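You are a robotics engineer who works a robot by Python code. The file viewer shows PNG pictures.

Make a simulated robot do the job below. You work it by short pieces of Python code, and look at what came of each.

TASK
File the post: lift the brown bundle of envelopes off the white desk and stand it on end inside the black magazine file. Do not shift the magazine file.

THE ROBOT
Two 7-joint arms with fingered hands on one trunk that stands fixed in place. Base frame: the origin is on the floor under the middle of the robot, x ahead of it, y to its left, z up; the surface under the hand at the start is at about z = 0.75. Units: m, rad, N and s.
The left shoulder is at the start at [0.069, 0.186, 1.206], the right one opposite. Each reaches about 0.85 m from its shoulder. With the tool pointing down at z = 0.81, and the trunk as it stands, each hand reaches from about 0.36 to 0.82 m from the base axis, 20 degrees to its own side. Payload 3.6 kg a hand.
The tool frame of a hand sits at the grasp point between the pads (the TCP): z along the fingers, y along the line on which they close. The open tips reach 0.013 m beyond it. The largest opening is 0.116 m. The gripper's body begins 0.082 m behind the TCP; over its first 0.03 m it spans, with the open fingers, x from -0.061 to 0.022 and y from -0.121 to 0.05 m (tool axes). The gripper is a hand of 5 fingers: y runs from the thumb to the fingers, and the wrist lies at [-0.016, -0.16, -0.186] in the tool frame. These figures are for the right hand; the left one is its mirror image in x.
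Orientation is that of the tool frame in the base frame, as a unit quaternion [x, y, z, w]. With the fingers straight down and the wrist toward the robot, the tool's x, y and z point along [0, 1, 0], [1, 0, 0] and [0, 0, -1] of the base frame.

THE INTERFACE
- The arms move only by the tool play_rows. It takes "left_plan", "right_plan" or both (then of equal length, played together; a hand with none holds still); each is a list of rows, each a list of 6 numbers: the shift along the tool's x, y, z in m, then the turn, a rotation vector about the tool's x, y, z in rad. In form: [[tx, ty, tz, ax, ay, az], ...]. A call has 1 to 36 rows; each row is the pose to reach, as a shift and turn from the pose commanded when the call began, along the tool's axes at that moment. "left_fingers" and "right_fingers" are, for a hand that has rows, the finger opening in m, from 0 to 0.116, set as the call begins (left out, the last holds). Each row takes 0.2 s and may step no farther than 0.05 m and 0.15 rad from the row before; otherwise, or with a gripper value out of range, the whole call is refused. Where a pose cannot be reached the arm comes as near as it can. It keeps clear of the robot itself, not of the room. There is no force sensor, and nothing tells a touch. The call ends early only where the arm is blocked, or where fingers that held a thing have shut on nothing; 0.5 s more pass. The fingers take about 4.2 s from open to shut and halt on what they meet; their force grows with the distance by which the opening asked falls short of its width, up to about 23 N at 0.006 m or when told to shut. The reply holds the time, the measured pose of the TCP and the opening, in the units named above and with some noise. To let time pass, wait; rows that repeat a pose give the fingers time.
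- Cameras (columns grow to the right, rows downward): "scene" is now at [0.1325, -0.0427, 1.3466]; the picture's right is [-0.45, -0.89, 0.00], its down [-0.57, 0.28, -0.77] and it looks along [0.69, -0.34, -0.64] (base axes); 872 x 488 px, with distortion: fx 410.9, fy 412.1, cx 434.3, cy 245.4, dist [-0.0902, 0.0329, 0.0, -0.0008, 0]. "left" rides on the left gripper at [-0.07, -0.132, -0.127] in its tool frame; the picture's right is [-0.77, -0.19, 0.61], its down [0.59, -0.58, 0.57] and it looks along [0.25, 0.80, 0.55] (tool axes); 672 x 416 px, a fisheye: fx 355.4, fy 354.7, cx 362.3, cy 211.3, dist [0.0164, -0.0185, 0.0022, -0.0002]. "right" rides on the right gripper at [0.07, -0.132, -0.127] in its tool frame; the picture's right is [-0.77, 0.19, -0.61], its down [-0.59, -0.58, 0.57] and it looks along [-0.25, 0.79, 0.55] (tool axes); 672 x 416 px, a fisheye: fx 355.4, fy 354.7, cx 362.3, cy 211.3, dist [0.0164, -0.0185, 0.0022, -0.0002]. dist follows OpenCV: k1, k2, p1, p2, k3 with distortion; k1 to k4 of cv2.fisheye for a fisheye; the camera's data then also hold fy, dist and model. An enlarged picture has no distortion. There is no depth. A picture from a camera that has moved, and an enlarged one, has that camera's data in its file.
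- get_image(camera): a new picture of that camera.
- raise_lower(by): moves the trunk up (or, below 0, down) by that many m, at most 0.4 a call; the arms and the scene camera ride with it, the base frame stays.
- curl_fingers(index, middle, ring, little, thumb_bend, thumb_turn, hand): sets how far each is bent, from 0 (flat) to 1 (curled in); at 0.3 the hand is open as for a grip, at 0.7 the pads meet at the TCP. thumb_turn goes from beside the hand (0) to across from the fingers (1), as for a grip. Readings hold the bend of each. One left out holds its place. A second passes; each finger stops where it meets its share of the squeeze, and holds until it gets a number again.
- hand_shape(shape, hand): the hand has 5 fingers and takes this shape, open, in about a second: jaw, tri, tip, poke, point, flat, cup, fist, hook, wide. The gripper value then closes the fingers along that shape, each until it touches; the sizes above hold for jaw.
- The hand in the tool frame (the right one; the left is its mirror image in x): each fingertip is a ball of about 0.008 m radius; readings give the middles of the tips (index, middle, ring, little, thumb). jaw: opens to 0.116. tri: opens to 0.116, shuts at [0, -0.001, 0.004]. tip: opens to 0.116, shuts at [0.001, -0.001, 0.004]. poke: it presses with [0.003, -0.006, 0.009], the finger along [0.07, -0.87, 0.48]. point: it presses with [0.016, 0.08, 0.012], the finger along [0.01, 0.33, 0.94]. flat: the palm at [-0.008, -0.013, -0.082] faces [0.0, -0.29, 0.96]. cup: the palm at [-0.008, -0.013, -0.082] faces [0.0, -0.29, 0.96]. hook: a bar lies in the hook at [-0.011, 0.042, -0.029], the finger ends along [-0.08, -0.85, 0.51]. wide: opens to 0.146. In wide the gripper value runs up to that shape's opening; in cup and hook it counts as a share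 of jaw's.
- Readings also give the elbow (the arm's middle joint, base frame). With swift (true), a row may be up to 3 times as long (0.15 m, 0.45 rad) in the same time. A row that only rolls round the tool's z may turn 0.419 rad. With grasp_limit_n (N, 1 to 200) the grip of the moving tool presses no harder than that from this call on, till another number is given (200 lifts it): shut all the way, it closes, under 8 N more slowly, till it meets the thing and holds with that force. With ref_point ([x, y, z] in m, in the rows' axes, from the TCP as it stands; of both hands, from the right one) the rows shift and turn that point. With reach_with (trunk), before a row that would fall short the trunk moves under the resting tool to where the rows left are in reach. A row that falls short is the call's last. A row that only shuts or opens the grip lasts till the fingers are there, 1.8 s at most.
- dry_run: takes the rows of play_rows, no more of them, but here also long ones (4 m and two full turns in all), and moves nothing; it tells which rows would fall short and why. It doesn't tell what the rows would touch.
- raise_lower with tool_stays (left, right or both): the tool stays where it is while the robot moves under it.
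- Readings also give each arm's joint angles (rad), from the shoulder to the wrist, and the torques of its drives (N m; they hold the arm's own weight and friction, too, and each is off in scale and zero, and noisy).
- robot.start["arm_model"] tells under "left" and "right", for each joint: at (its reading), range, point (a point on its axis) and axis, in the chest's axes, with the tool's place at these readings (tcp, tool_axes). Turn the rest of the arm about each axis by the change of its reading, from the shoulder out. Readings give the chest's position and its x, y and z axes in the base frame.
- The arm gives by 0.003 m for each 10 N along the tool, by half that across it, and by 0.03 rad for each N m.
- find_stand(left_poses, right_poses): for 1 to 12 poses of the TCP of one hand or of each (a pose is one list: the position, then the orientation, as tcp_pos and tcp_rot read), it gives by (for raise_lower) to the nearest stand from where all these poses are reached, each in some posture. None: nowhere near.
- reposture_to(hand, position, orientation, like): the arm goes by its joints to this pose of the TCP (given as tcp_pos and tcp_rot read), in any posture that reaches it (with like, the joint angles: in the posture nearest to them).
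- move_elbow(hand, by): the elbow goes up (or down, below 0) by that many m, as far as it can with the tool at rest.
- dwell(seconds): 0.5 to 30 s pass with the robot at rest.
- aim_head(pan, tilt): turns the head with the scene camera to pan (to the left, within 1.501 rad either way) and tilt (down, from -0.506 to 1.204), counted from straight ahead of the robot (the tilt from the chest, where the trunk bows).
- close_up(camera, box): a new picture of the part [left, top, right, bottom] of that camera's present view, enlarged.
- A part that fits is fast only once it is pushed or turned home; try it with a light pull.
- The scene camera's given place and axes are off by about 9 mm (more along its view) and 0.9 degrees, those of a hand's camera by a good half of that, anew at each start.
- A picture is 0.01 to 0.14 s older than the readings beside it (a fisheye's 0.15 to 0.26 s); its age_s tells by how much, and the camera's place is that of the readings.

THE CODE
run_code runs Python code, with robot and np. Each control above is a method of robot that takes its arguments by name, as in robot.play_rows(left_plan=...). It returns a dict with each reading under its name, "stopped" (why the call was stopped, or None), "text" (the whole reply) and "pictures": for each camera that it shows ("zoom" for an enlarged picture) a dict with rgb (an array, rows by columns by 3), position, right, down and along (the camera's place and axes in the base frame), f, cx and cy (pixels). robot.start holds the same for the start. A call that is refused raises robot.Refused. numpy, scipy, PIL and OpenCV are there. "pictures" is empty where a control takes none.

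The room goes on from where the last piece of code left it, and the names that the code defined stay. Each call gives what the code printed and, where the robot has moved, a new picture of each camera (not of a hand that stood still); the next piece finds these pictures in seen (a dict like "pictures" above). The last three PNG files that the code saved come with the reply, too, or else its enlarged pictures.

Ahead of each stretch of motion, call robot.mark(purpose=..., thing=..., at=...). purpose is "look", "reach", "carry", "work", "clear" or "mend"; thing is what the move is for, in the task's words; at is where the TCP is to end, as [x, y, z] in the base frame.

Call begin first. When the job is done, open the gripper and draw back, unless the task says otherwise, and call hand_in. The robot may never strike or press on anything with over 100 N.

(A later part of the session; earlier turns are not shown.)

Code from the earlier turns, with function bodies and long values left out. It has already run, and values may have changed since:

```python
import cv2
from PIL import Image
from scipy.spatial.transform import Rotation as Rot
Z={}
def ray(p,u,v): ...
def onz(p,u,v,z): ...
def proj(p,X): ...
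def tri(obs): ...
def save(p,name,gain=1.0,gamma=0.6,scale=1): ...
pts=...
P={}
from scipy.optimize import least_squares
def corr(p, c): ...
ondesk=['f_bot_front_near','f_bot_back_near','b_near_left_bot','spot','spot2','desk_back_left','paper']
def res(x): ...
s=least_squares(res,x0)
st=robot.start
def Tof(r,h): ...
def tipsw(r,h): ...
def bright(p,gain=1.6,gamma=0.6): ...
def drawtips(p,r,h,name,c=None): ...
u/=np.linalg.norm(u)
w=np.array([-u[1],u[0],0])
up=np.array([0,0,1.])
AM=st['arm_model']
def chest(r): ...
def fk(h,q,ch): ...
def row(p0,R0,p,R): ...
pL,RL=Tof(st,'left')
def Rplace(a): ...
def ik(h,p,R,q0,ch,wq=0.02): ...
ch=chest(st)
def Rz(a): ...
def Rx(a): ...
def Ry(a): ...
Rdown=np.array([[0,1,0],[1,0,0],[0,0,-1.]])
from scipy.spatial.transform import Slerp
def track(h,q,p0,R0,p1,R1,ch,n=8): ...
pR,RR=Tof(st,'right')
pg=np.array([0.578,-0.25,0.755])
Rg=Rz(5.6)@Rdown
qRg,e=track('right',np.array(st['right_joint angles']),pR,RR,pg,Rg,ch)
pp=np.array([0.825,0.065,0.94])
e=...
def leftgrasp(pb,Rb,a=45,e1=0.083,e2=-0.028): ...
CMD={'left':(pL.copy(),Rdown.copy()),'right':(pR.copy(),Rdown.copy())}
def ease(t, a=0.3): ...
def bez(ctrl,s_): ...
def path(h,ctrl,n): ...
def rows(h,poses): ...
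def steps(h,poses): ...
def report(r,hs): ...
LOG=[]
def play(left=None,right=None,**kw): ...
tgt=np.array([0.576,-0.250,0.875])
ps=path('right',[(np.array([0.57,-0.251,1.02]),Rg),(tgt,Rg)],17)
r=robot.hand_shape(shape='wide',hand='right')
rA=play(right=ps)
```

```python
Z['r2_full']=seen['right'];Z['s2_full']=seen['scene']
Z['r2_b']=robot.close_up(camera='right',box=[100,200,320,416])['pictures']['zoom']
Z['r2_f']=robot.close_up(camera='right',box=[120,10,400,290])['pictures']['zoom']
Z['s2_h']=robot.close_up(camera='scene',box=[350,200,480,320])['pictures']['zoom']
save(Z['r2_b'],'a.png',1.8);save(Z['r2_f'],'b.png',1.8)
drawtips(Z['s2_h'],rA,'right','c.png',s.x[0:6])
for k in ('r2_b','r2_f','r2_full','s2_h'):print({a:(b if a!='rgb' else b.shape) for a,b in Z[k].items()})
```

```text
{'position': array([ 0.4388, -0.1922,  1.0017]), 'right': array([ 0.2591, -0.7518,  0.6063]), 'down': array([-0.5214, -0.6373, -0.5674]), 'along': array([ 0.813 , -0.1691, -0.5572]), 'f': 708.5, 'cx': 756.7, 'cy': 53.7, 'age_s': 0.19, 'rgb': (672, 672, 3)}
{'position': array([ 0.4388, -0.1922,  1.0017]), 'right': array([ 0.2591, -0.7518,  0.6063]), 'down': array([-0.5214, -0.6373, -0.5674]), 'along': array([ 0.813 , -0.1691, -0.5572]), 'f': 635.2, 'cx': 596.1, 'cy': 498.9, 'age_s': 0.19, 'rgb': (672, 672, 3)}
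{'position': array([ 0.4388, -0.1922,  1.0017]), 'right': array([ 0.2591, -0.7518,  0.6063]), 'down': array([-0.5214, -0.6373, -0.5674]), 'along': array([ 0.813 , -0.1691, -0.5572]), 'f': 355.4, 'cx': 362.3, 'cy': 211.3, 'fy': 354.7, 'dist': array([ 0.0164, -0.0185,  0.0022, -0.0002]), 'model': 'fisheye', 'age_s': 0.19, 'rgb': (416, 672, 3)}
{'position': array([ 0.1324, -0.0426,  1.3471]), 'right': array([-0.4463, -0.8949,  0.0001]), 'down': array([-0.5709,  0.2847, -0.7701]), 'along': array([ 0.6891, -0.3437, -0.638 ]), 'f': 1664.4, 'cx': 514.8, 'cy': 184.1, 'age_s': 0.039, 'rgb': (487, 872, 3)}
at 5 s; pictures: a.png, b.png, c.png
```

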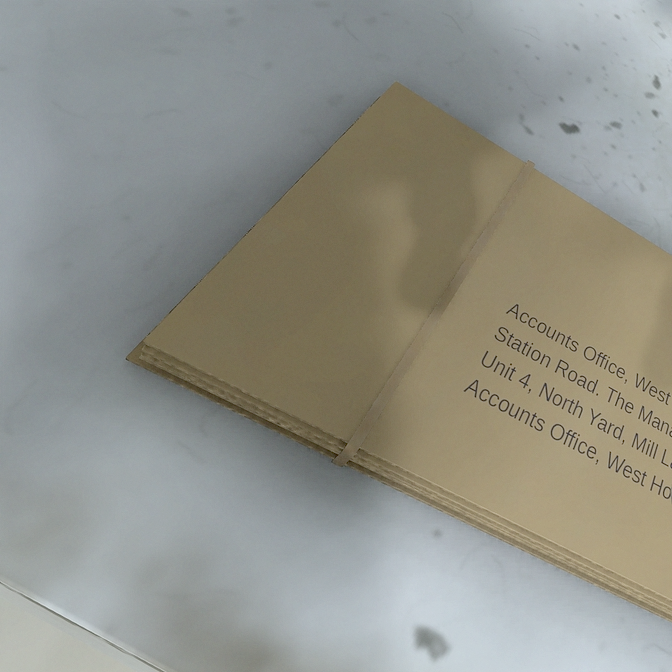

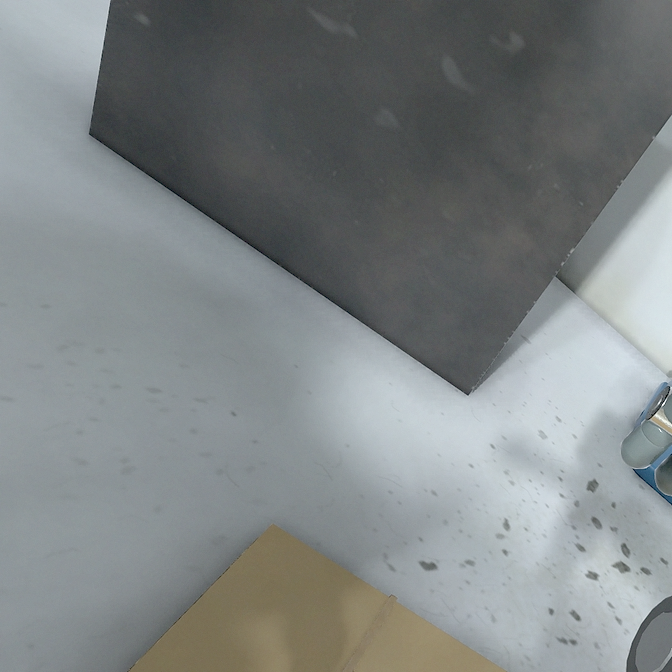

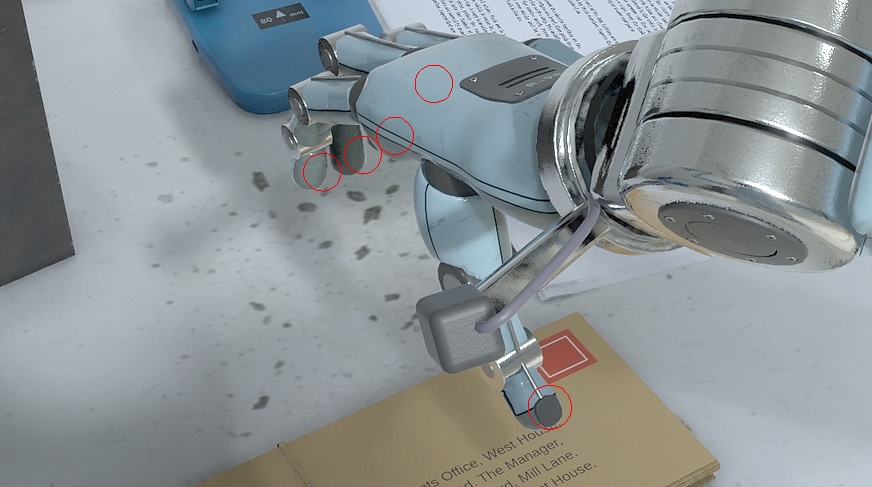

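```python
pts['f_bot_front_near'].append(('r2_f',89,133.5))
pts['f_bot_back_near'].append(('r2_f',469.5,394.5))
pts['b_far_left']+= [('r2_b',396,81),('r2_f',273,525)]
pts['b_near_left']+=[('r2_b',144,341)]
pts['b_near_left_bot']+=[('r2_b',126,359)]
pts['spot']+=[('r2_b',431,642)]
pts['spot2']+=[('r2_b',569,128),('r2_f',428,566)]
pts['spot3']=[('r2_f',592,486),('r_b',579,72),('s2_h',260,181)]
pts['spot4']=[('r2_f',622,568),('r_b',593,143),('s2_h',353,239),('s_b',372,14)]
pts['spot5']=[('r2_f',592,576),('r_b',564,147),('s2_h',337,266),('s_b',350,40)]
pts['band_far']=[('r2_b',529,162),('r2_f',393,597),('r_b',382,221),('s_b',277,183),('s2_h',282,444)]
pts['band_near']=[('r2_b',350,448),('r_b',274,396),('s_b',392,349)]
ondesk+=['spot3','spot4','spot5']
known=[]  # (image, u, v, X, sigma m)
tw=tipsw(st,'right');known+=[('r_t1',176,383,tw[0],0.003),('r_t1',274,460,tw[1],0.003),('r_t2',245,490,tw[4],0.003)]
tw=tipsw(st,'left');known+=[('l_t1',519,409,tw[0],0.003),('l_t1',426,483,tw[1],0.003),('l_t2',460,475,tw[4],0.003)]
tw=tipsw(rA,'right');known+=[('s2_h',311,173,tw[0],0.003),('s2_h',349,157,tw[1],0.003),('s2_h',537,409,tw[4],0.003)]
def BA(useknown=True,extra=None):
    names=list(pts)
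    for k in names:
        if k not in P: P[k]=tri([(Z[a],u_,v_) for a,u_,v_ in pts[k]])[0]
    used={a for o in pts.values() for a,_,_ in o}|{k[0] for k in known}
    def res(x):
        C={'s':x[0:6],'r':x[6:12],'l':x[12:18]};zd=x[18]
        X=dict(zip(names,x[19:].reshape(-1,3)));out=[]
        cams={k:corr(Z[k],C[k[0]]) for k in used}
        for k,o in pts.items():
            for a,u_,v_ in o: out+=list((proj(cams[a],X[k])[0]-[u_,v_])/max(1.0,cams[a]['f']*0.0015))
        if useknown:
            for a,u_,v_,Xk,sg in known:
                out+=list((proj(cams[a],Xk)[0]-[u_,v_])/(sg*cams[a]['f']/np.linalg.norm(Xk-cams[a]['position'])))
        for k in ondesk: out.append((X[k][2]-zd)/0.001)
        out+=list(C['s'][:3]/[0.006,0.006,0.010])+list(C['s'][3:]/0.012)
        for h in 'rl': out+=list(C[h][:3]/[0.003,0.003,0.005])+list(C[h][3:]/0.007)
        out.append((zd-0.75)/0.02)
        out+=list((X['f_low_near']-X['f_bot_front_near'])[:2]/0.001)
        out+=list((X['f_top_back_near']-X['f_bot_back_near'])[:2]/0.001)
        return np.array(out)
    s=least_squares(res,np.r_[np.zeros(18),0.75,np.concatenate([P[k] for k in names])])
    cov=np.linalg.inv(s.jac.T@s.jac);sd=np.sqrt(np.diag(cov))
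    print('cost',s.cost,'max',np.abs(s.fun).max(),np.abs(s.fun).argmax(),'\n',s.x[:18].reshape(3,6),'zd',s.x[18],sd[18])
    X=dict(zip(names,s.x[19:].reshape(-1,3)))
    for k,e in zip(names,sd[19:].reshape(-1,3)):
        if k[0] in 'fb': print(k,X[k],e)
    return {'s':s.x[0:6],'r':s.x[6:12],'l':s.x[12:18]},s.x[18],X
_=BA(False)
C,zd,X=BA(True)
```

```text
cost 320.8657224882685 max 10.917040013139756 103 
 [[ 0.001   0.0133  0.0143  0.0076  0.0264 -0.0075]
 [ 0.0003 -0.0026  0.0028 -0.0017 -0.0178  0.0087]
 [ 0.0005 -0.0012 -0.0099  0.      0.001  -0.0062]] zd 0.7482072512358683 0.002744602036257238
f_bot_front_near [0.7603 0.0971 0.7491] [0.0034 0.0027 0.0028]
f_bot_back_near [ 0.802  -0.149   0.7488] [0.0034 0.0028 0.0028]
f_low_near [0.7608 0.0969 0.8618] [0.0035 0.0027 0.0031]
f_low_far [0.8532 0.1126 0.8598] [0.0041 0.003  0.0036]
f_top_back_near [ 0.8021 -0.1473  1.0596] [0.0034 0.0028 0.0027]
f_top_back_far [ 0.8884 -0.1315  1.0622] [0.0041 0.0031 0.003 ]
b_far_left [ 0.6158 -0.1364  0.7637] [0.0034 0.0024 0.0032]
b_far_right [ 0.6349 -0.3515  0.7706] [0.0039 0.0028 0.0043]
b_near_right [ 0.529  -0.3651  0.7638] [0.0037 0.0027 0.0041]
b_near_left [ 0.5088 -0.1462  0.7608] [0.0032 0.0024 0.0035]
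b_near_left_bot [ 0.5067 -0.1449  0.7492] [0.0032 0.0024 0.0029]
band_far [ 0.6238 -0.1942  0.7627] [0.0035 0.0024 0.0033]
band_near [ 0.5133 -0.2053  0.7608] [0.0033 0.0024 0.0039]
cost 322.9062548673721 max 10.94232724410049 103 
 [[ 0.0022  0.0147  0.0145  0.0067  0.0286 -0.0058]
 [-0.0003  0.0004  0.0023 -0.0033 -0.0162  0.0103]
 [ 0.003  -0.0016 -0.0095 -0.0001  0.003  -0.0039]] zd 0.7464996670955071 0.0020068982572529937
f_bot_front_near [0.759  0.0947 0.7474] [0.0024 0.0014 0.0021]
f_bot_back_near [ 0.8001 -0.1514  0.7471] [0.0023 0.0014 0.002 ]
f_low_near [0.7594 0.0944 0.8603] [0.0026 0.0014 0.0025]
f_low_far [0.8517 0.1098 0.8583] [0.0034 0.0017 0.0031]
f_top_back_near [ 0.8002 -0.1497  1.0578] [0.0024 0.0015 0.002 ]
f_top_back_far [ 0.8866 -0.1342  1.0603] [0.0033 0.0018 0.0024]
b_far_left [ 0.6138 -0.1383  0.7621] [0.0024 0.0012 0.0026]
b_far_right [ 0.6324 -0.3534  0.769 ] [0.0029 0.0018 0.0039]
b_near_right [ 0.5263 -0.3667  0.7623] [0.0025 0.0018 0.0037]
b_near_left [ 0.5068 -0.1478  0.7592] [0.0021 0.0013 0.0029]
b_near_left_bot [ 0.5048 -0.1465  0.7475] [0.002  0.0013 0.0022]
band_far [ 0.6217 -0.1961  0.761 ] [0.0025 0.0012 0.0027]
band_near [ 0.5111 -0.2069  0.7593] [0.0022 0.0013 0.0034]
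at 5 s; pictures: none, as the robot has not moved
```

```python
for k in ('spot3','spot4','spot5'):
    pts.pop(k);ondesk.remove(k);P.pop(k)
C,zd,X=BA(True)
def rect(k,c,half,z,res_=0.0005):
    p=corr(Z[k],C[k[0]]);n=int(round(half/res_))
    g=np.arange(-n,n+1)*res_;gx,gy=np.meshgrid(c[0]-g,c[1]-g,indexing='ij')
    uv=proj(p,np.stack([gx.ravel(),gy.ravel(),np.full(gx.size,z)],1)).reshape(2*n+1,2*n+1,2).astype(np.float32)
    return cv2.remap(Z[k]['rgb'],uv[...,0],uv[...,1],cv2.INTER_LINEAR)
ims=[bright({'rgb':rect(k,(0.68,-0.25),0.12,zd)}) for k in ('r_b','r2_f','s_b','s2_h','l_f','r_f')]
Image.fromarray(np.vstack([np.hstack(ims[:3]),np.hstack(ims[3:])])).save('a.png')
```

```text
cost 29.135152965098232 max 2.8209315044458068 64 
 [[ 0.0062  0.0002  0.0181 -0.0164  0.0222 -0.0004]
 [-0.0005  0.0005  0.002  -0.0029 -0.0151  0.012 ]
 [ 0.0032 -0.0011 -0.0091  0.0023  0.0024 -0.0013]] zd 0.746960288132294 0.002089062152383199
f_bot_front_near [0.7602 0.0957 0.7473] [0.0025 0.0014 0.0021]
f_bot_back_near [ 0.8008 -0.1511  0.7466] [0.0024 0.0014 0.0021]
f_low_near [0.7606 0.095  0.8605] [0.0026 0.0014 0.0025]
f_low_far [0.8534 0.1104 0.8576] [0.0035 0.0018 0.0032]
f_top_back_near [ 0.8013 -0.1503  1.0563] [0.0025 0.0015 0.0021]
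f_top_back_far [ 0.8905 -0.1356  1.0567] [0.0034 0.0018 0.0024]
b_far_left [ 0.6159 -0.1374  0.7592] [0.0024 0.0012 0.0027]
b_far_right [ 0.6372 -0.3553  0.758 ] [0.003  0.0018 0.0043]
b_near_right [ 0.5285 -0.3677  0.7549] [0.0026 0.0018 0.004 ]
b_near_left [ 0.5075 -0.147   0.757 ] [0.0021 0.0013 0.0031]
b_near_left_bot [ 0.5049 -0.146   0.7474] [0.002  0.0013 0.0023]
band_far [ 0.6247 -0.1959  0.7568] [0.0025 0.0012 0.0028]
band_near [ 0.5122 -0.2067  0.7558] [0.0022 0.0013 0.0036]
at 5 s; pictures: a.png
```

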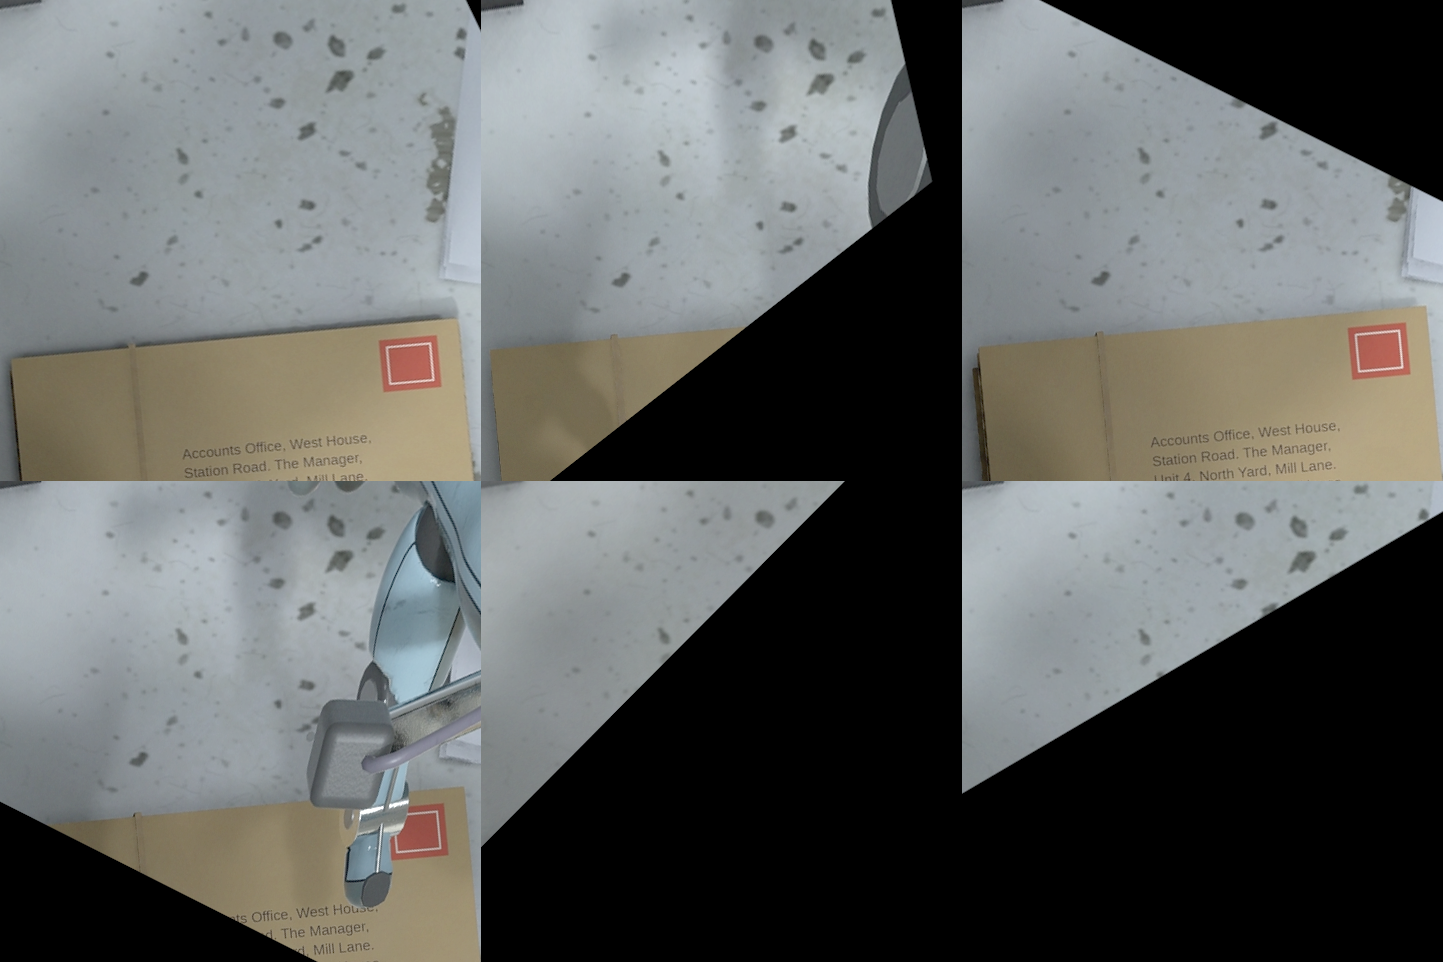

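```python
robot.mark(purpose='reach',thing='brown bundle of envelopes',at=[0.572,-0.253,0.762])
ps=path('right',[(np.array([0.572,-0.253,0.772]),Rg)],7)
rB=play(right=ps,right_fingers=0.131)
Z['r3_full']=robot.get_image(camera='right')['pictures']['right']
Z['r3_b']=robot.close_up(camera='right',box=[120,100,440,416])['pictures']['zoom']
Z['s3_h']=robot.close_up(camera='scene',box=[345,265,495,380])['pictures']['zoom']
def drawpoly(a,q,Xs,col=(0,255,0),closed=True):
    Xs=np.array(Xs);L=[]
    n=len(Xs)
    for i in range(n if closed else n-1):
        L+=[Xs[i]+(Xs[(i+1)%n]-Xs[i])*t for t in np.linspace(0,1,12)]
    cv2.polylines(a,[np.round(proj(q,np.array(L))).astype(np.int32)],False,col,1)
def overlay(k,name,polys=(),tips=(),gain=1.6):
    a=bright(Z[k],gain);q=corr(Z[k],C[k[0]])
    for Xs in polys: drawpoly(a,q,Xs)
    for Xc in tips:
        d=Xc-q['position'];d/=np.linalg.norm(d);e1=np.cross(d,[0,0,1.]);e1/=np.linalg.norm(e1);e2=np.cross(d,e1)
        t=np.linspace(0,2*np.pi,40)
        cv2.polylines(a,[np.round(proj(q,Xc+0.008*(np.outer(np.cos(t),e1)+np.outer(np.sin(t),e2)))).astype(np.int32)],True,(255,0,0),1)
    Image.fromarray(a).save(name)
top=[np.r_[X[k][:2],zd+0.012] for k in ('b_far_left','b_far_right','b_near_right','b_near_left')]
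overlay('r3_b','a.png',[top],tipsw(rB,'right'));overlay('s3_h','b.png',[top],tipsw(rB,'right'))
```

```text
t 6.6 stopped None
right pos [ 0.5738 -0.2517  0.7719] err [ 0.0018  0.0013 -0.0001] roterr [0.0011 0.0071 0.003 ] w 0.1304 bend [0.26, 0.27, 0.26, 0.24, 0.37, 0.97]
  tips [[0.0092, 0.0724, 0.0013], [-0.0097, 0.0734, -0.0006], [-0.0273, 0.0742, -0.0045], [-0.0433, 0.0721, -0.0264], [-0.0001, -0.0741, -0.0002]]
  q [0.438, 0.962, -0.66, 1.716, 0.4, -0.74, 0.817] tau [11.48, 8.63, 6.18, 3.21, -0.93, 0.99, 0.04] elbow [0.1706, -0.4298, 1.0175]
chest [0.029, 0.0012, 1.1896] [0.9958, 0.0, -0.0913]
at 7 s; pictures: scene, right, a.png, b.png
```

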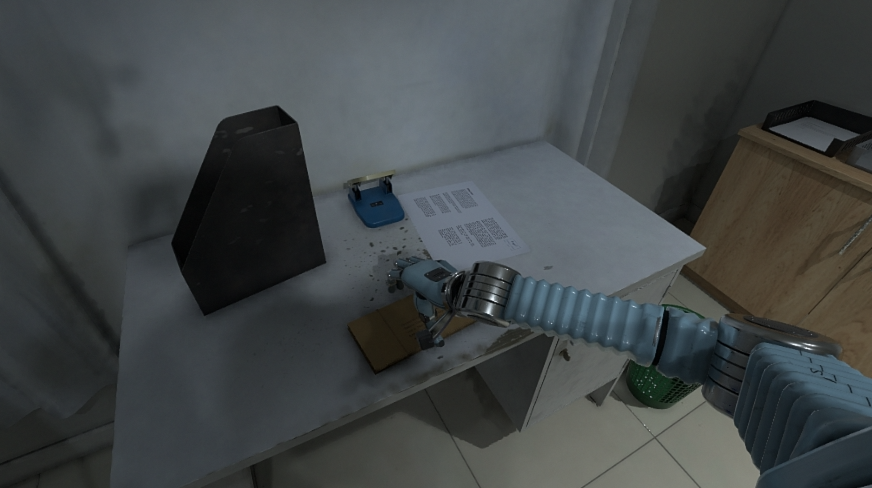

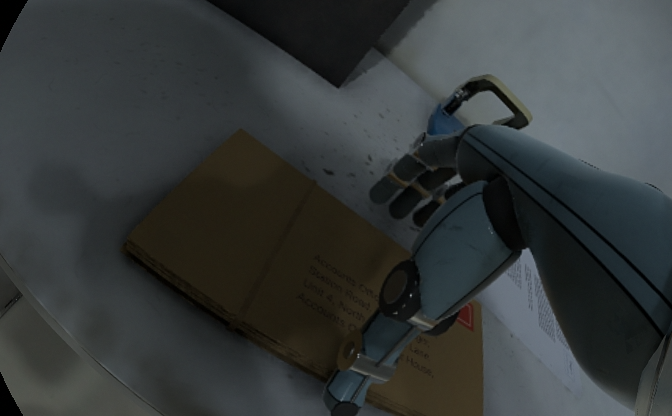

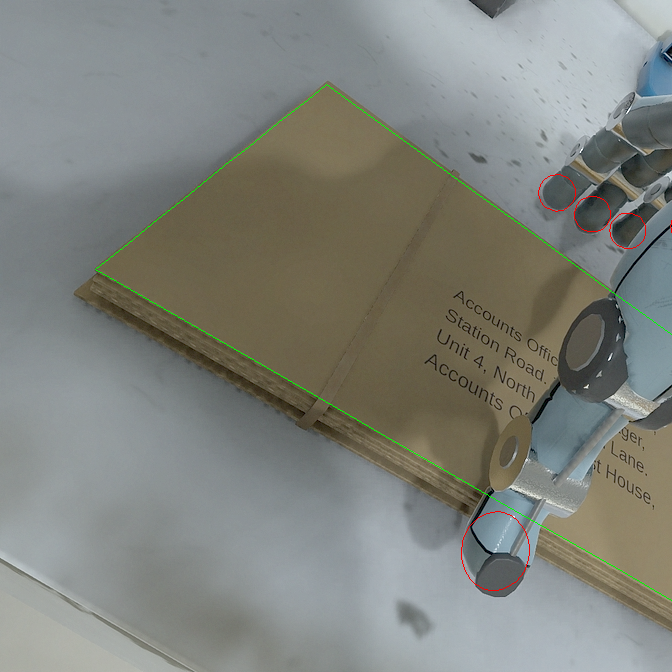

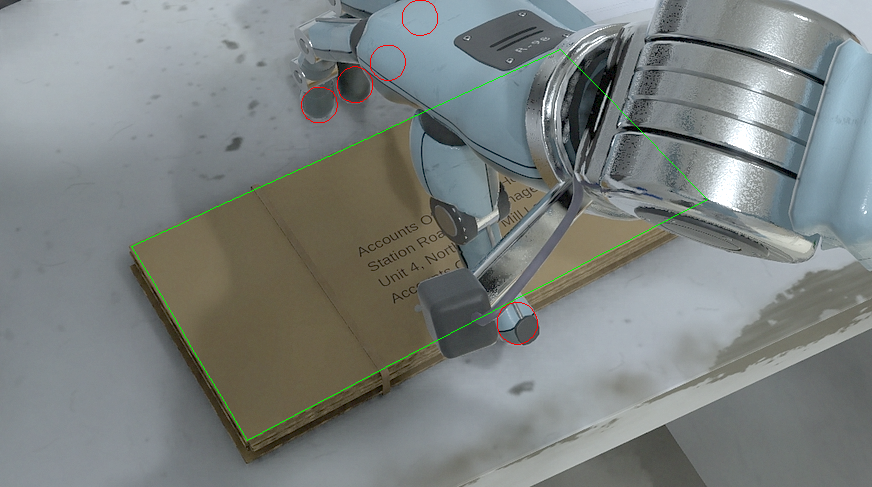

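```python
pts['f_bot_back_near'].append(('r3_b',492,17))
pts['b_far_left']+=[('r3_b',327,81),('s3_h',130,247)]
pts['b_near_left']+=[('r3_b',95,269),('s3_h',246,442)]
pts['b_near_left_bot']+=[('r3_b',74,294),('s3_h',248,463)]
pts['spot']+=[('r3_b',413,619),('s3_h',521,388)]
pts['spot2']+=[('r3_b',477,157),('s3_h',235,144)]
pts['band_far']+=[('r3_b',455,171),('s3_h',254,186)]
pts['band_near']+=[('r3_b',322,402),('s3_h',386,373)]
pts['txtA']=[('r3_b',453,298),('r2_b',507,313),('r_b',360,318),('s3_h',359,258),('s_b',367,246)]
tw=tipsw(rB,'right');known+=[('s3_h',318,103,tw[0],0.003),('s3_h',353,84,tw[1],0.003),('s3_h',517,322,tw[4],0.003)]
C,zd,X=BA(True);print(X['txtA'])
_=BA(False);print(_[2]['txtA'])
```

```text
cost 42.789075356742394 max 2.431762604273764 74 
 [[ 0.0069 -0.0018  0.0191 -0.0187  0.0215 -0.0014]
 [-0.0011  0.0005  0.0019 -0.0036 -0.0152  0.0121]
 [ 0.0033 -0.0011 -0.0092  0.0019  0.004  -0.0004]] zd 0.7486265056002153 0.0019432474533121788
f_bot_front_near [0.7586 0.0948 0.7482] [0.0021 0.0013 0.002 ]
f_bot_back_near [ 0.7984 -0.151   0.7481] [0.002  0.0013 0.0019]
f_low_near [0.7588 0.0941 0.8618] [0.0023 0.0013 0.0024]
f_low_far [0.8513 0.1095 0.8588] [0.0032 0.0016 0.0032]
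f_top_back_near [ 0.799  -0.1503  1.0572] [0.0022 0.0013 0.002 ]
f_top_back_far [ 0.8882 -0.1357  1.0573] [0.0032 0.0016 0.0024]
b_far_left [ 0.6141 -0.1375  0.7611] [0.0019 0.0011 0.002 ]
b_far_right [ 0.6353 -0.3543  0.7605] [0.0028 0.0017 0.0041]
b_near_right [ 0.527  -0.3665  0.7581] [0.0024 0.0017 0.0038]
b_near_left [ 0.5061 -0.1474  0.7606] [0.0018 0.0011 0.0021]
b_near_left_bot [ 0.5039 -0.146   0.7501] [0.0018 0.0011 0.002 ]
band_far [ 0.6213 -0.1955  0.7608] [0.002  0.0011 0.0021]
band_near [ 0.5096 -0.2059  0.763 ] [0.0019 0.0011 0.0022]
[ 0.5657 -0.2211  0.761 ]
cost 41.4774756739632 max 2.4243682511873126 74 
 [[ 0.006  -0.0028  0.0198 -0.0182  0.0194 -0.0031]
 [-0.001  -0.0016  0.0029 -0.0022 -0.0167  0.0107]
 [ 0.0017 -0.0007 -0.009   0.0018  0.0021 -0.0023]] zd 0.7493271224798851 0.0026848299083037383
f_bot_front_near [0.7599 0.0968 0.7489] [0.0031 0.0026 0.0027]
f_bot_back_near [ 0.8002 -0.149   0.7488] [0.0032 0.0027 0.0027]
f_low_near [0.7602 0.0962 0.8624] [0.0032 0.0026 0.003 ]
f_low_far [0.8528 0.1118 0.8593] [0.0039 0.0029 0.0036]
f_top_back_near [ 0.8008 -0.1482  1.0579] [0.0033 0.0027 0.0027]
f_top_back_far [ 0.89   -0.1334  1.0581] [0.004 0.003 0.003]
b_far_left [ 0.6159 -0.1359  0.7618] [0.0031 0.0024 0.0028]
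b_far_right [ 0.6377 -0.3526  0.7613] [0.0039 0.0028 0.0046]
b_near_right [ 0.5294 -0.3651  0.7588] [0.0036 0.0026 0.0042]
b_near_left [ 0.508  -0.146   0.7613] [0.0031 0.0023 0.0028]
b_near_left_bot [ 0.5057 -0.1447  0.7509] [0.003  0.0023 0.0027]
band_far [ 0.6233 -0.1938  0.7615] [0.0032 0.0024 0.0028]
band_near [ 0.5116 -0.2046  0.7637] [0.0032 0.0023 0.0029]
[ 0.5678 -0.2197  0.7617]
at 7 s; pictures: none, as the robot has not moved
```

```python
pg=np.array([0.570,-0.253,0.7622])
r=play(right=path('right',[(pg,Rg)],3))
rC=play(right=[(pg,Rg)]*2,right_fingers=0.0,grasp_limit_n=14)
Z['r4_b']=robot.close_up(camera='right',box=[120,100,440,416])['pictures']['zoom']
Z['s4_h']=robot.close_up(camera='scene',box=[345,265,495,380])['pictures']['zoom']
top=[np.r_[X[k][:2],zd+0.012] for k in ('b_far_left','b_far_right','b_near_right','b_near_left')]
overlay('r4_b','a.png',[top],tipsw(rC,'right'));overlay('s4_h','b.png',[top],tipsw(rC,'right'))
print(tipsw(rC,'right'))
```

```text
t 7.4 stopped None
right pos [ 0.5699 -0.2534  0.7626] err [-0.0001 -0.0004  0.0004] roterr [-0.0016  0.0042  0.0058] w 0.1304 bend [0.26, 0.27, 0.26, 0.24, 0.37, 0.97]
  tips [[0.0092, 0.0724, 0.0013], [-0.0097, 0.0734, -0.0006], [-0.0273, 0.0742, -0.0045], [-0.0433, 0.0721, -0.0264], [-0.0001, -0.0741, -0.0002]]
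  q [0.424, 0.949, -0.66, 1.702, 0.379, -0.723, 0.819] tau [11.52, 7.72, 6.07, 3.25, -0.88, 1.23, -0.01] elbow [0.167, -0.4283, 1.0115]
chest [0.029, 0.0011, 1.1896] [0.9958, 0.0, -0.0913]
t 9.4 stopped None
right pos [ 0.5713 -0.253   0.7623] err [0.0013 0.     0.0001] roterr [-0.0046  0.0069  0.0043] w 0.1118 bend [0.35, 0.35, 0.36, 0.4, 0.36, 0.97]
  tips [[0.0093, 0.0586, 0.0052], [-0.0099, 0.0582, 0.0048], [-0.0283, 0.0576, -0.0012], [-0.0438, 0.0545, -0.0172], [0.0004, -0.0684, 0.004]]
  q [0.422, 0.948, -0.658, 1.702, 0.374, -0.721, 0.82] tau [10.74, 8.57, 4.58, 2.14, -0.44, 0.53, -0.17] elbow [0.165, -0.4249, 1.0126]
chest [0.0289, 0.0013, 1.1896] [0.9958, 0.0001, -0.0912]
[[ 0.6288 -0.2382  0.7574]
 [ 0.6302 -0.2574  0.7577]
 [ 0.6313 -0.2758  0.7636]
 [ 0.6296 -0.2916  0.7794]
 [ 0.5032 -0.259   0.758 ]]
at 9 s; pictures: scene, right, a.png, b.png
```

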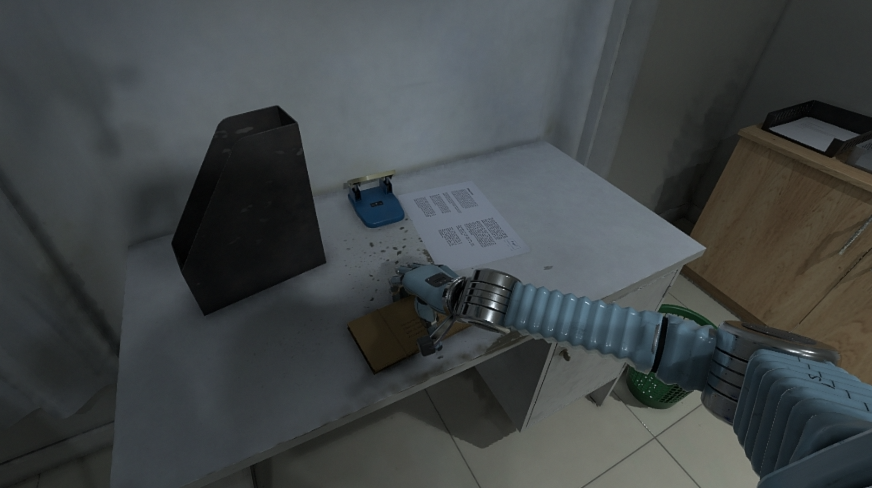

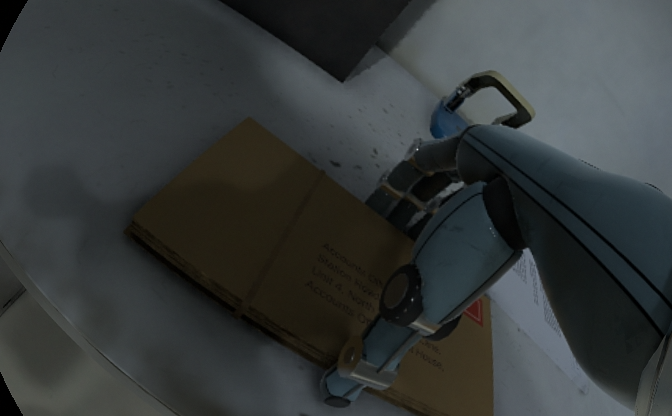

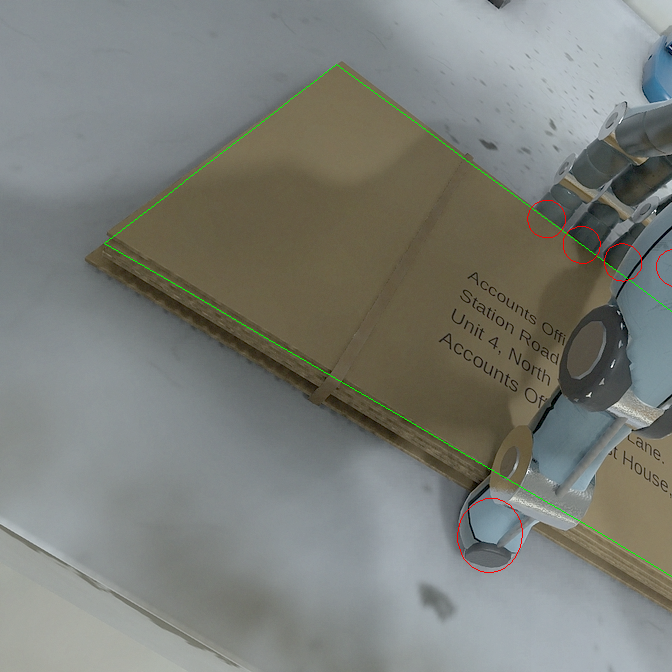

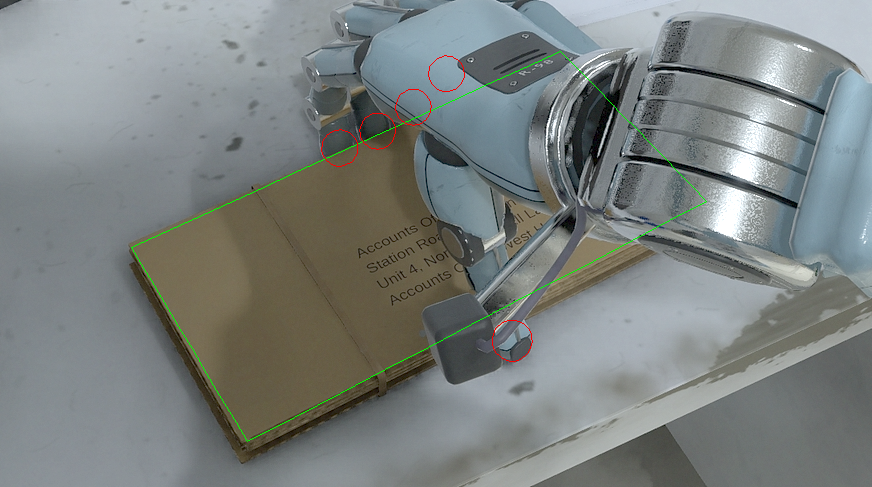

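```python
robot.mark(purpose='carry',thing='brown bundle of envelopes',at=[0.572,-0.25,0.81])
rD=play(right=path('right',[(pg+np.array([0,0,0.025]),Rg),(pg+np.array([0.001,0.004,0.048]),Rg)],5))
Z['r5_b']=robot.close_up(camera='right',box=[120,100,440,416])['pictures']['zoom']
Z['s5_h']=robot.close_up(camera='scene',box=[335,245,495,370])['pictures']['zoom']
pC,RC=Tof(rC,'right');topT=[(RC.T@(x-pC)) for x in top]
pD,RD=Tof(rD,'right')
overlay('r5_b','a.png',[[pD+RD@x for x in topT]],tipsw(rD,'right'));overlay('s5_h','b.png',[[pD+RD@x for x in topT]],tipsw(rD,'right'))
```

```text
t 10.8 stopped None
right pos [ 0.5713 -0.2496  0.8109] err [ 0.0003 -0.0006  0.0007] roterr [-0.0003  0.0057  0.0043] w 0.1118 bend [0.35, 0.35, 0.36, 0.4, 0.36, 0.97]
  tips [[0.0093, 0.0586, 0.0052], [-0.0099, 0.0582, 0.0048], [-0.0283, 0.0576, -0.0012], [-0.0438, 0.0545, -0.0172], [0.0004, -0.0684, 0.004]]
  q [0.471, 1.03, -0.648, 1.82, 0.454, -0.824, 0.843] tau [12.97, 9.03, 6.82, 2.6, -0.85, 1.23, -0.12] elbow [0.1743, -0.4371, 1.0346]
chest [0.0291, 0.0011, 1.1891] [0.9958, 0.0, -0.0917]
at 11 s; pictures: scene, right, a.png, b.png
```

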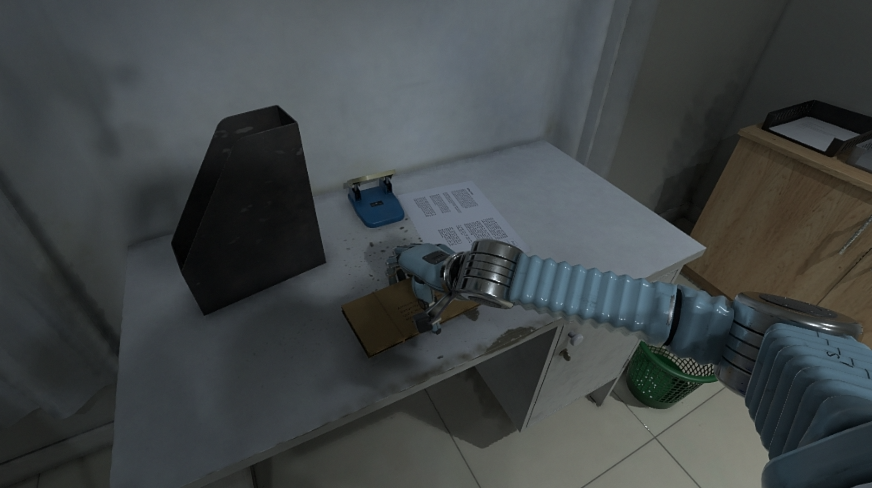

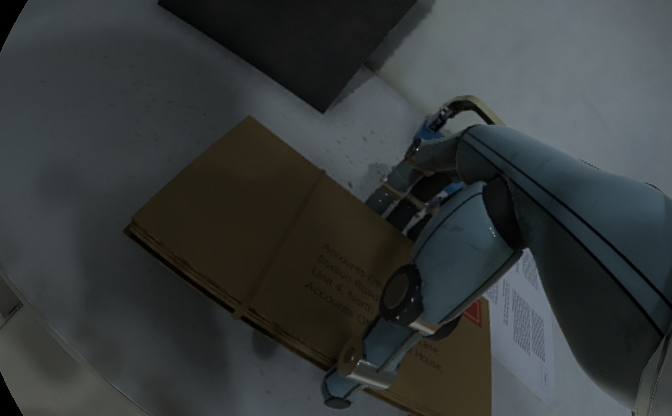

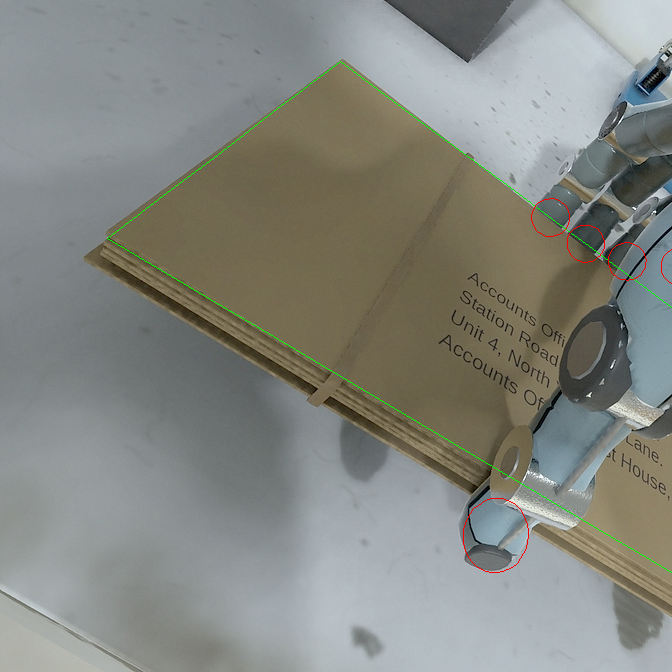

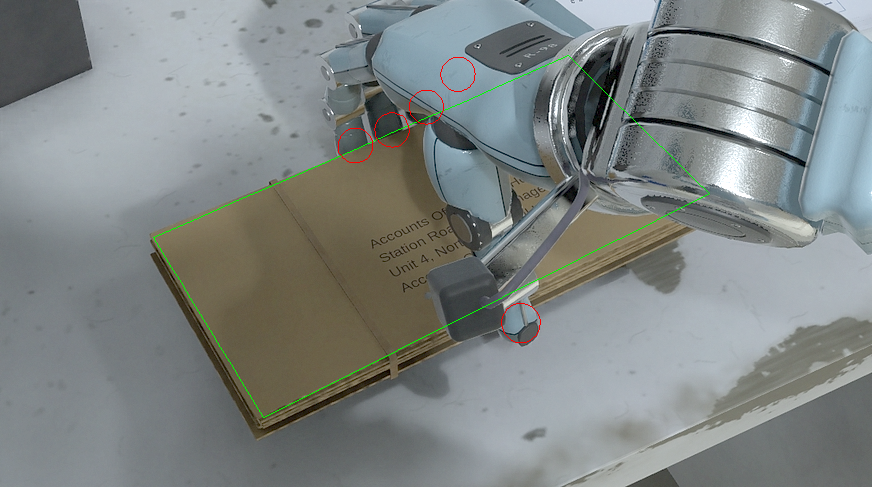

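```python
cam=lambda k:corr(Z[k],C[k[0]])
F0=X['f_bot_front_near'].copy();F0[2]=zd
u=X['f_bot_back_near']-X['f_bot_front_near'];u[2]=0;Lf=np.linalg.norm(u);u/=Lf;w=np.array([-u[1],u[0],0])
FR=np.stack([u,w,up],1)
tof=lambda x:(np.array(x)-F0)@FR
fromf=lambda x:F0+np.array(x)@FR.T
kn,e=tri([(cam('s_f'),392,120),(cam('r_f'),422,233),(cam('l_f'),240,243)])
print(Lf,u,'knee',tof(kn),e,[ (k,tof(X[k])) for k in X if k[0]=='f'])
cT=np.array([0.002,-0.001,0.007])  # bundle centre in right tool
for pb,(yaw,th,roll) in [([0.58,-0.10,1.0],(30,75,55)),([0.58,-0.10,0.97],(25,70,50)),([0.57,-0.09,0.97],(25,75,60)),([0.58,-0.08,0.97],(20,70,45))]:
    Rb=Rz(yaw)@Ry(-th)@Rdown@Rz(roll);pb=np.array(pb)
    prh=pb-Rb@cT
    qR,eR=track('right',np.array(rD['right_joint angles']),*CMD['right'],prh,Rb,ch)
    pl,Rl=leftgrasp(pb,Rb);ppre=pl-0.075*Rl[:,2]
    qL,eL=track('left',np.array(st['left_joint angles']),pL,RL,pl,Rl,ch)
    JR=fk('right',qR,ch)[2];JL=fk('left',qL,ch)[2]
    print(pb,yaw,th,roll,'up in bundle',Rb[2].round(2),'pl',pl,'pre',ppre,'\n  R',qR.round(2),round(eR,3),JR[3].round(2),JR[6].round(2),'\n  L',qL.round(2),round(eL,3),JL[3].round(2),JL[6].round(2))
    psR=path('right',[(CMD['right'][0]+[0,0.02,0.10],bez([CMD['right'],(prh,Rb)],0.35)[1]),(prh,Rb)],24)
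    psL=path('left',[(ppre-0.06*Rl[:,2],bez([CMD['left'],(pl,Rl)],0.7)[1]),(ppre,Rl)],24)
    print(steps('right',psR),steps('left',psL))
    d=robot.dry_run(right_plan=rows('right',psR+[psR[-1]]*2),left_plan=rows('left',psL+[((pl+ppre)/2,Rl),(pl,Rl)]));print(d['text'])
print(d.keys())
```

```text
0.24898962848817607 [ 0.1599 -0.9871  0.    ] knee [0.1479 0.0027 0.3068] [0.0009, 0.0011, 0.0017] [('f_bot_front_near', array([ 0.    ,  0.    , -0.0004])), ('f_bot_back_near', array([ 0.249 ,  0.    , -0.0005])), ('f_low_near', array([0.0007, 0.0001, 0.1132])), ('f_low_far', array([0.0003, 0.0939, 0.1102])), ('f_top_back_near', array([0.2484, 0.0007, 0.3086])), ('f_top_back_far', array([0.2482, 0.0911, 0.3087]))]
[ 0.58 -0.1   1.  ] 30 75 55 up in bundle [ 0.79  0.55 -0.26] pl [ 0.5564 -0.0322  1.0502] pre [0.5224 0.0335 1.0627] 
  R [-0.   -0.39 -0.    1.96 -0.71 -0.03  1.25] 0.0 [ 0.05 -0.07  0.9 ] [ 0.39 -0.11  0.96] 
  L [ 0.51  0.22 -0.52  2.23 -0.18 -1.33  2.15] 0.0 [0.21 0.23 0.92] [0.38 0.04 1.09]
(np.float64(0.01571176888976965), 0.09363264143953474) (np.float64(0.021718903238156916), 0.10978355302266804)
every row is in reach
left fingertips at the last pose, as now bent (base frame): [[0.616, -0.005, 1.041], [0.61, -0.005, 1.023], [0.603, 0.0, 1.007], [0.589, 0.018, 0.995], [0.502, -0.068, 1.068]]
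right fingertips at the last pose, as now bent (base frame): [[0.61, -0.134, 1.04], [0.611, -0.146, 1.024], [0.609, -0.159, 1.011], [0.595, -0.174, 1.001], [0.542, -0.06, 0.962]]
[ 0.58 -0.1   0.97] 25 70 50 up in bundle [ 0.72  0.6  -0.34] pl [ 0.5625 -0.0256  1.0128] pre [0.533 0.043 1.019] 
  R [ 0.03 -0.05 -0.27  1.9  -1.56 -0.44  2.21] 0.001 [ 0.06 -0.17  0.87] [ 0.39 -0.1   0.94] 
  L [ 0.36  0.15 -0.4   2.16 -0.05 -1.1   2.03] 0.0 [0.16 0.22 0.89] [0.4  0.06 1.05]
(np.float64(0.014116196747707588), 0.08833144669048207) (np.float64(0.025482715480920362), 0.1153790776029877)
every row is in reach
left fingertips at the last pose, as now bent (base frame): [[0.623, -0.004, 0.999], [0.617, -0.005, 0.981], [0.609, -0.001, 0.965], [0.595, 0.016, 0.951], [0.507, -0.056, 1.036]]
right fingertips at the last pose, as now bent (base frame): [[0.61, -0.131, 1.012], [0.609, -0.144, 0.998], [0.606, -0.159, 0.987], [0.591, -0.175, 0.979], [0.543, -0.062, 0.929]]
[ 0.57 -0.09  0.97] 25 75 60 up in bundle [ 0.84  0.48 -0.26] pl [ 0.5558 -0.0241  1.0259] pre [0.5297 0.0437 1.0447] 
  R [ 0.   -0.14 -0.31  1.89 -1.64 -0.52  2.37] 0.001 [ 0.05 -0.14  0.88] [ 0.38 -0.08  0.94] 
  L [ 0.47  0.25 -0.44  2.21 -0.   -1.27  1.97] 0.0 [0.2  0.25 0.91] [0.39 0.06 1.08]
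(np.float64(0.014865384038039909), 0.09795064092137601) (np.float64(0.02252371321355197), 0.10175202074195376)
every row is in reach
left fingertips at the last pose, as now bent (base frame): [[0.618, -0.003, 1.017], [0.612, -0.001, 0.999], [0.604, 0.006, 0.983], [0.591, 0.026, 0.973], [0.498, -0.055, 1.043]]
right fingertips at the last pose, as now bent (base frame): [[0.598, -0.13, 1.006], [0.597, -0.14, 0.989], [0.592, -0.152, 0.976], [0.577, -0.165, 0.965], [0.536, -0.043, 0.937]]
[ 0.58 -0.08  0.97] 20 70 45 up in bundle [ 0.66  0.66 -0.34] pl [ 0.5657 -0.0017  1.0065] pre [0.54   0.0688 1.0065] 
  R [ 0.08 -0.01 -0.39  1.83 -1.7  -0.61  2.27] 0.001 [ 0.07 -0.18  0.88] [ 0.39 -0.08  0.93] 
  L [ 0.26  0.1  -0.24  2.14  0.18 -0.95  1.81] 0.0 [0.13 0.21 0.89] [0.4  0.1  1.03]
(np.float64(0.01573014585035128), 0.08833144669048243) (np.float64(0.026692513718264074), 0.11900787887262836)
every row is in reach
left fingertips at the last pose, as now bent (base frame): [[0.628, 0.016, 0.993], [0.622, 0.014, 0.975], [0.614, 0.016, 0.958], [0.602, 0.033, 0.943], [0.508, -0.027, 1.03]]
right fingertips at the last pose, as now bent (base frame): [[0.607, -0.11, 1.015], [0.606, -0.124, 1.003], [0.602, -0.139, 0.992], [0.586, -0.154, 0.985], [0.547, -0.043, 0.925]]
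dict_keys(['stopped', 'text', 'every row is in reach', 'left fingertips at the last pose, as now bent (base frame)', 'right fingertips at the last pose, as now bent (base frame)', 'pictures'])
at 11 s; pictures: scene
```

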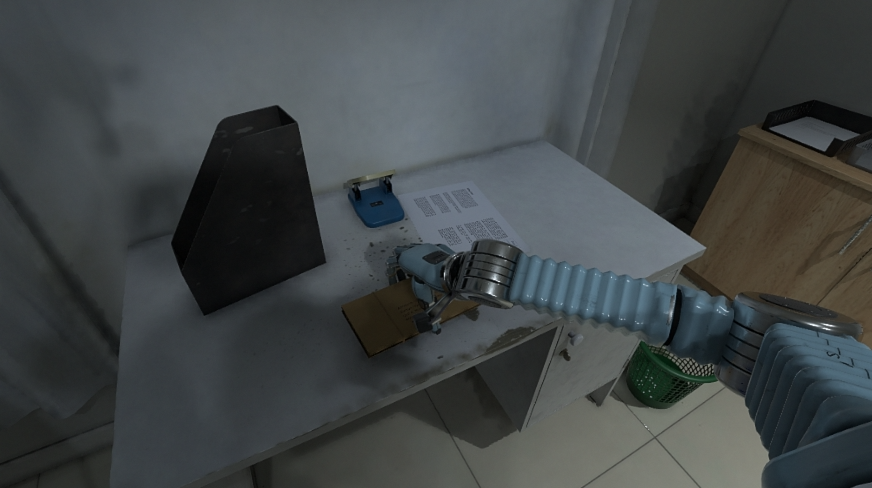

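```python
def handspheres(h,p,R,half=0.066):
    sx=1 if h=='right' else -1
    L=[]
    def seg(a,b,r,n=5):
        for t in np.linspace(0,1,n): L.append(np.r_[np.array(a)*(1-t)+np.array(b)*t,r])
    for x,z in ((0.009,0.006),(-0.01,0.006),(-0.028,0.001),(-0.044,-0.016)):
        seg((x,half,z),(x,0.03+half*0.55,z-0.028),0.009,4);seg((x,0.03+half*0.55,z-0.028),(x,0.02,-0.085),0.011)
    seg((0,-half,0.004),(0,-0.04-half*0.45,-0.04),0.011);seg((0,-0.04-half*0.45,-0.04),(0,-0.06,-0.09),0.018)
    seg((-0.016,0.0,-0.095),(-0.016,-0.08,-0.12),0.038);seg((-0.016,-0.08,-0.12),(-0.016,-0.16,-0.186),0.048)
    L.append(np.array([0.07,-0.14,-0.133,0.025]));seg((0.07,-0.14,-0.133),(0.02,-0.11,-0.14),0.012)
    L=np.array(L);L[:,0]*=sx
    return p+L[:,:3]@R.T,L[:,3]
HB=np.array([0.112,0.057,0.0065])
def boxdist(pb,Rb,Pn,rad,H=HB):
    q=np.abs((Pn-pb)@Rb)-H
    return (np.linalg.norm(np.maximum(q,0),axis=1)+np.minimum(q.max(1),0)-rad).min()
def sdist(A,B): return (np.linalg.norm(A[0][:,None]-B[0][None],axis=2)-A[1][:,None]-B[1][None]).min()
corners=np.array([[a,b,c] for a in(-1,1) for b in(-1,1) for c in(-1,1)])*HB
# file walls as a point cloud
FW=0.093
fp=[]
for s_ in np.arange(0,0.25,0.003):
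    ht=min(0.309,0.113+s_*0.196/0.143)
    for h_ in np.r_[np.arange(0,ht,0.006),ht]: fp+=[(s_,0.0015,h_),(s_,FW-0.0015,h_)]
for w_ in np.arange(0,FW,0.004):
    for h_ in np.r_[np.arange(0,0.113,0.006),0.113]: fp.append((0.0015,w_,h_))
FP=(fromf(np.array(fp)),np.full(len(fp),0.0015))
pb=np.array([0.59,-0.125,0.98]);Rb=Rz(20)@Ry(-68)@Rdown@Rz(50)
prh=pb-Rb@cT;pl,Rl=leftgrasp(pb,Rb);ppre=pl-0.075*Rl[:,2]
psR=path('right',[(CMD['right'][0]+[0,0.02,0.10],bez([CMD['right'],(prh,Rb)],0.35)[1]),(prh,Rb)],22)
psL=path('left',[(ppre-0.07*Rl[:,2]+[0,0,0.03],bez([CMD['left'],(pl,Rl)],0.7)[1]),(ppre,Rl)],22)
print(steps('right',psR),steps('left',psL),pl,ppre)
for (a,Ra),(b,Rb_) in list(zip(psR+[psR[-1]]*2,psL+[((pl+ppre)/2,Rl),(pl,Rl)]))[1::2]:
    HR=handspheres('right',a,Ra);HL=handspheres('left',b,Rb_,0.045);c=a+Ra@cT
    print(b.round(3),'hh %.3f L-bundle %.3f L-file %.3f bundle-file %.3f minz %.3f'%(sdist(HR,HL),boxdist(c,Ra,*HL),sdist(HL,FP),boxdist(c,Ra,*FP),(c+corners@Ra.T)[:,2].min()))
print(robot.dry_run(right_plan=rows('right',psR+[psR[-1]]*2),left_plan=rows('left',psL+[((pl+ppre)/2,Rl),(pl,Rl)]))['text'])
```

```text
(np.float64(0.014270847188586571), 0.0969737963375797) (np.float64(0.02394371056986038), 0.12439484465537434) [ 0.5805 -0.0489  1.0223] [0.5572 0.0222 1.0283]
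[0.573 0.108 1.285] hh 0.425 L-bundle 0.508 L-file 0.302 bundle-file 0.176 minz 0.799
[0.569 0.105 1.258] hh 0.397 L-bundle 0.469 L-file 0.286 bundle-file 0.173 minz 0.805
[0.562 0.099 1.214] hh 0.350 L-bundle 0.401 L-file 0.261 bundle-file 0.166 minz 0.815
[0.556 0.092 1.169] hh 0.301 L-bundle 0.329 L-file 0.240 bundle-file 0.159 minz 0.824
[0.552 0.082 1.13 ] hh 0.257 L-bundle 0.264 L-file 0.222 bundle-file 0.153 minz 0.832
[0.55  0.071 1.096] hh 0.216 L-bundle 0.207 L-file 0.207 bundle-file 0.149 minz 0.839
[0.55  0.059 1.069] hh 0.177 L-bundle 0.153 L-file 0.193 bundle-file 0.147 minz 0.845
[0.551 0.045 1.048] hh 0.139 L-bundle 0.099 L-file 0.182 bundle-file 0.148 minz 0.852
[0.554 0.032 1.035] hh 0.110 L-bundle 0.058 L-file 0.173 bundle-file 0.152 minz 0.858
[0.556 0.025 1.03 ] hh 0.091 L-bundle 0.042 L-file 0.169 bundle-file 0.158 minz 0.863
[0.557 0.022 1.028] hh 0.085 L-bundle 0.038 L-file 0.167 bundle-file 0.159 minz 0.864
[ 0.58  -0.049  1.022] hh 0.035 L-bundle 0.018 L-file 0.140 bundle-file 0.159 minz 0.864
every row is in reach
left fingertips at the last pose, as now bent (base frame): [[0.643, -0.032, 1.006], [0.635, -0.033, 0.989], [0.627, -0.029, 0.972], [0.615, -0.011, 0.959], [0.523, -0.074, 1.048]]
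right fingertips at the last pose, as now bent (base frame): [[0.618, -0.158, 1.022], [0.616, -0.171, 1.008], [0.611, -0.186, 0.997], [0.595, -0.2, 0.99], [0.555, -0.084, 0.94]]
at 11 s; pictures: scene
```

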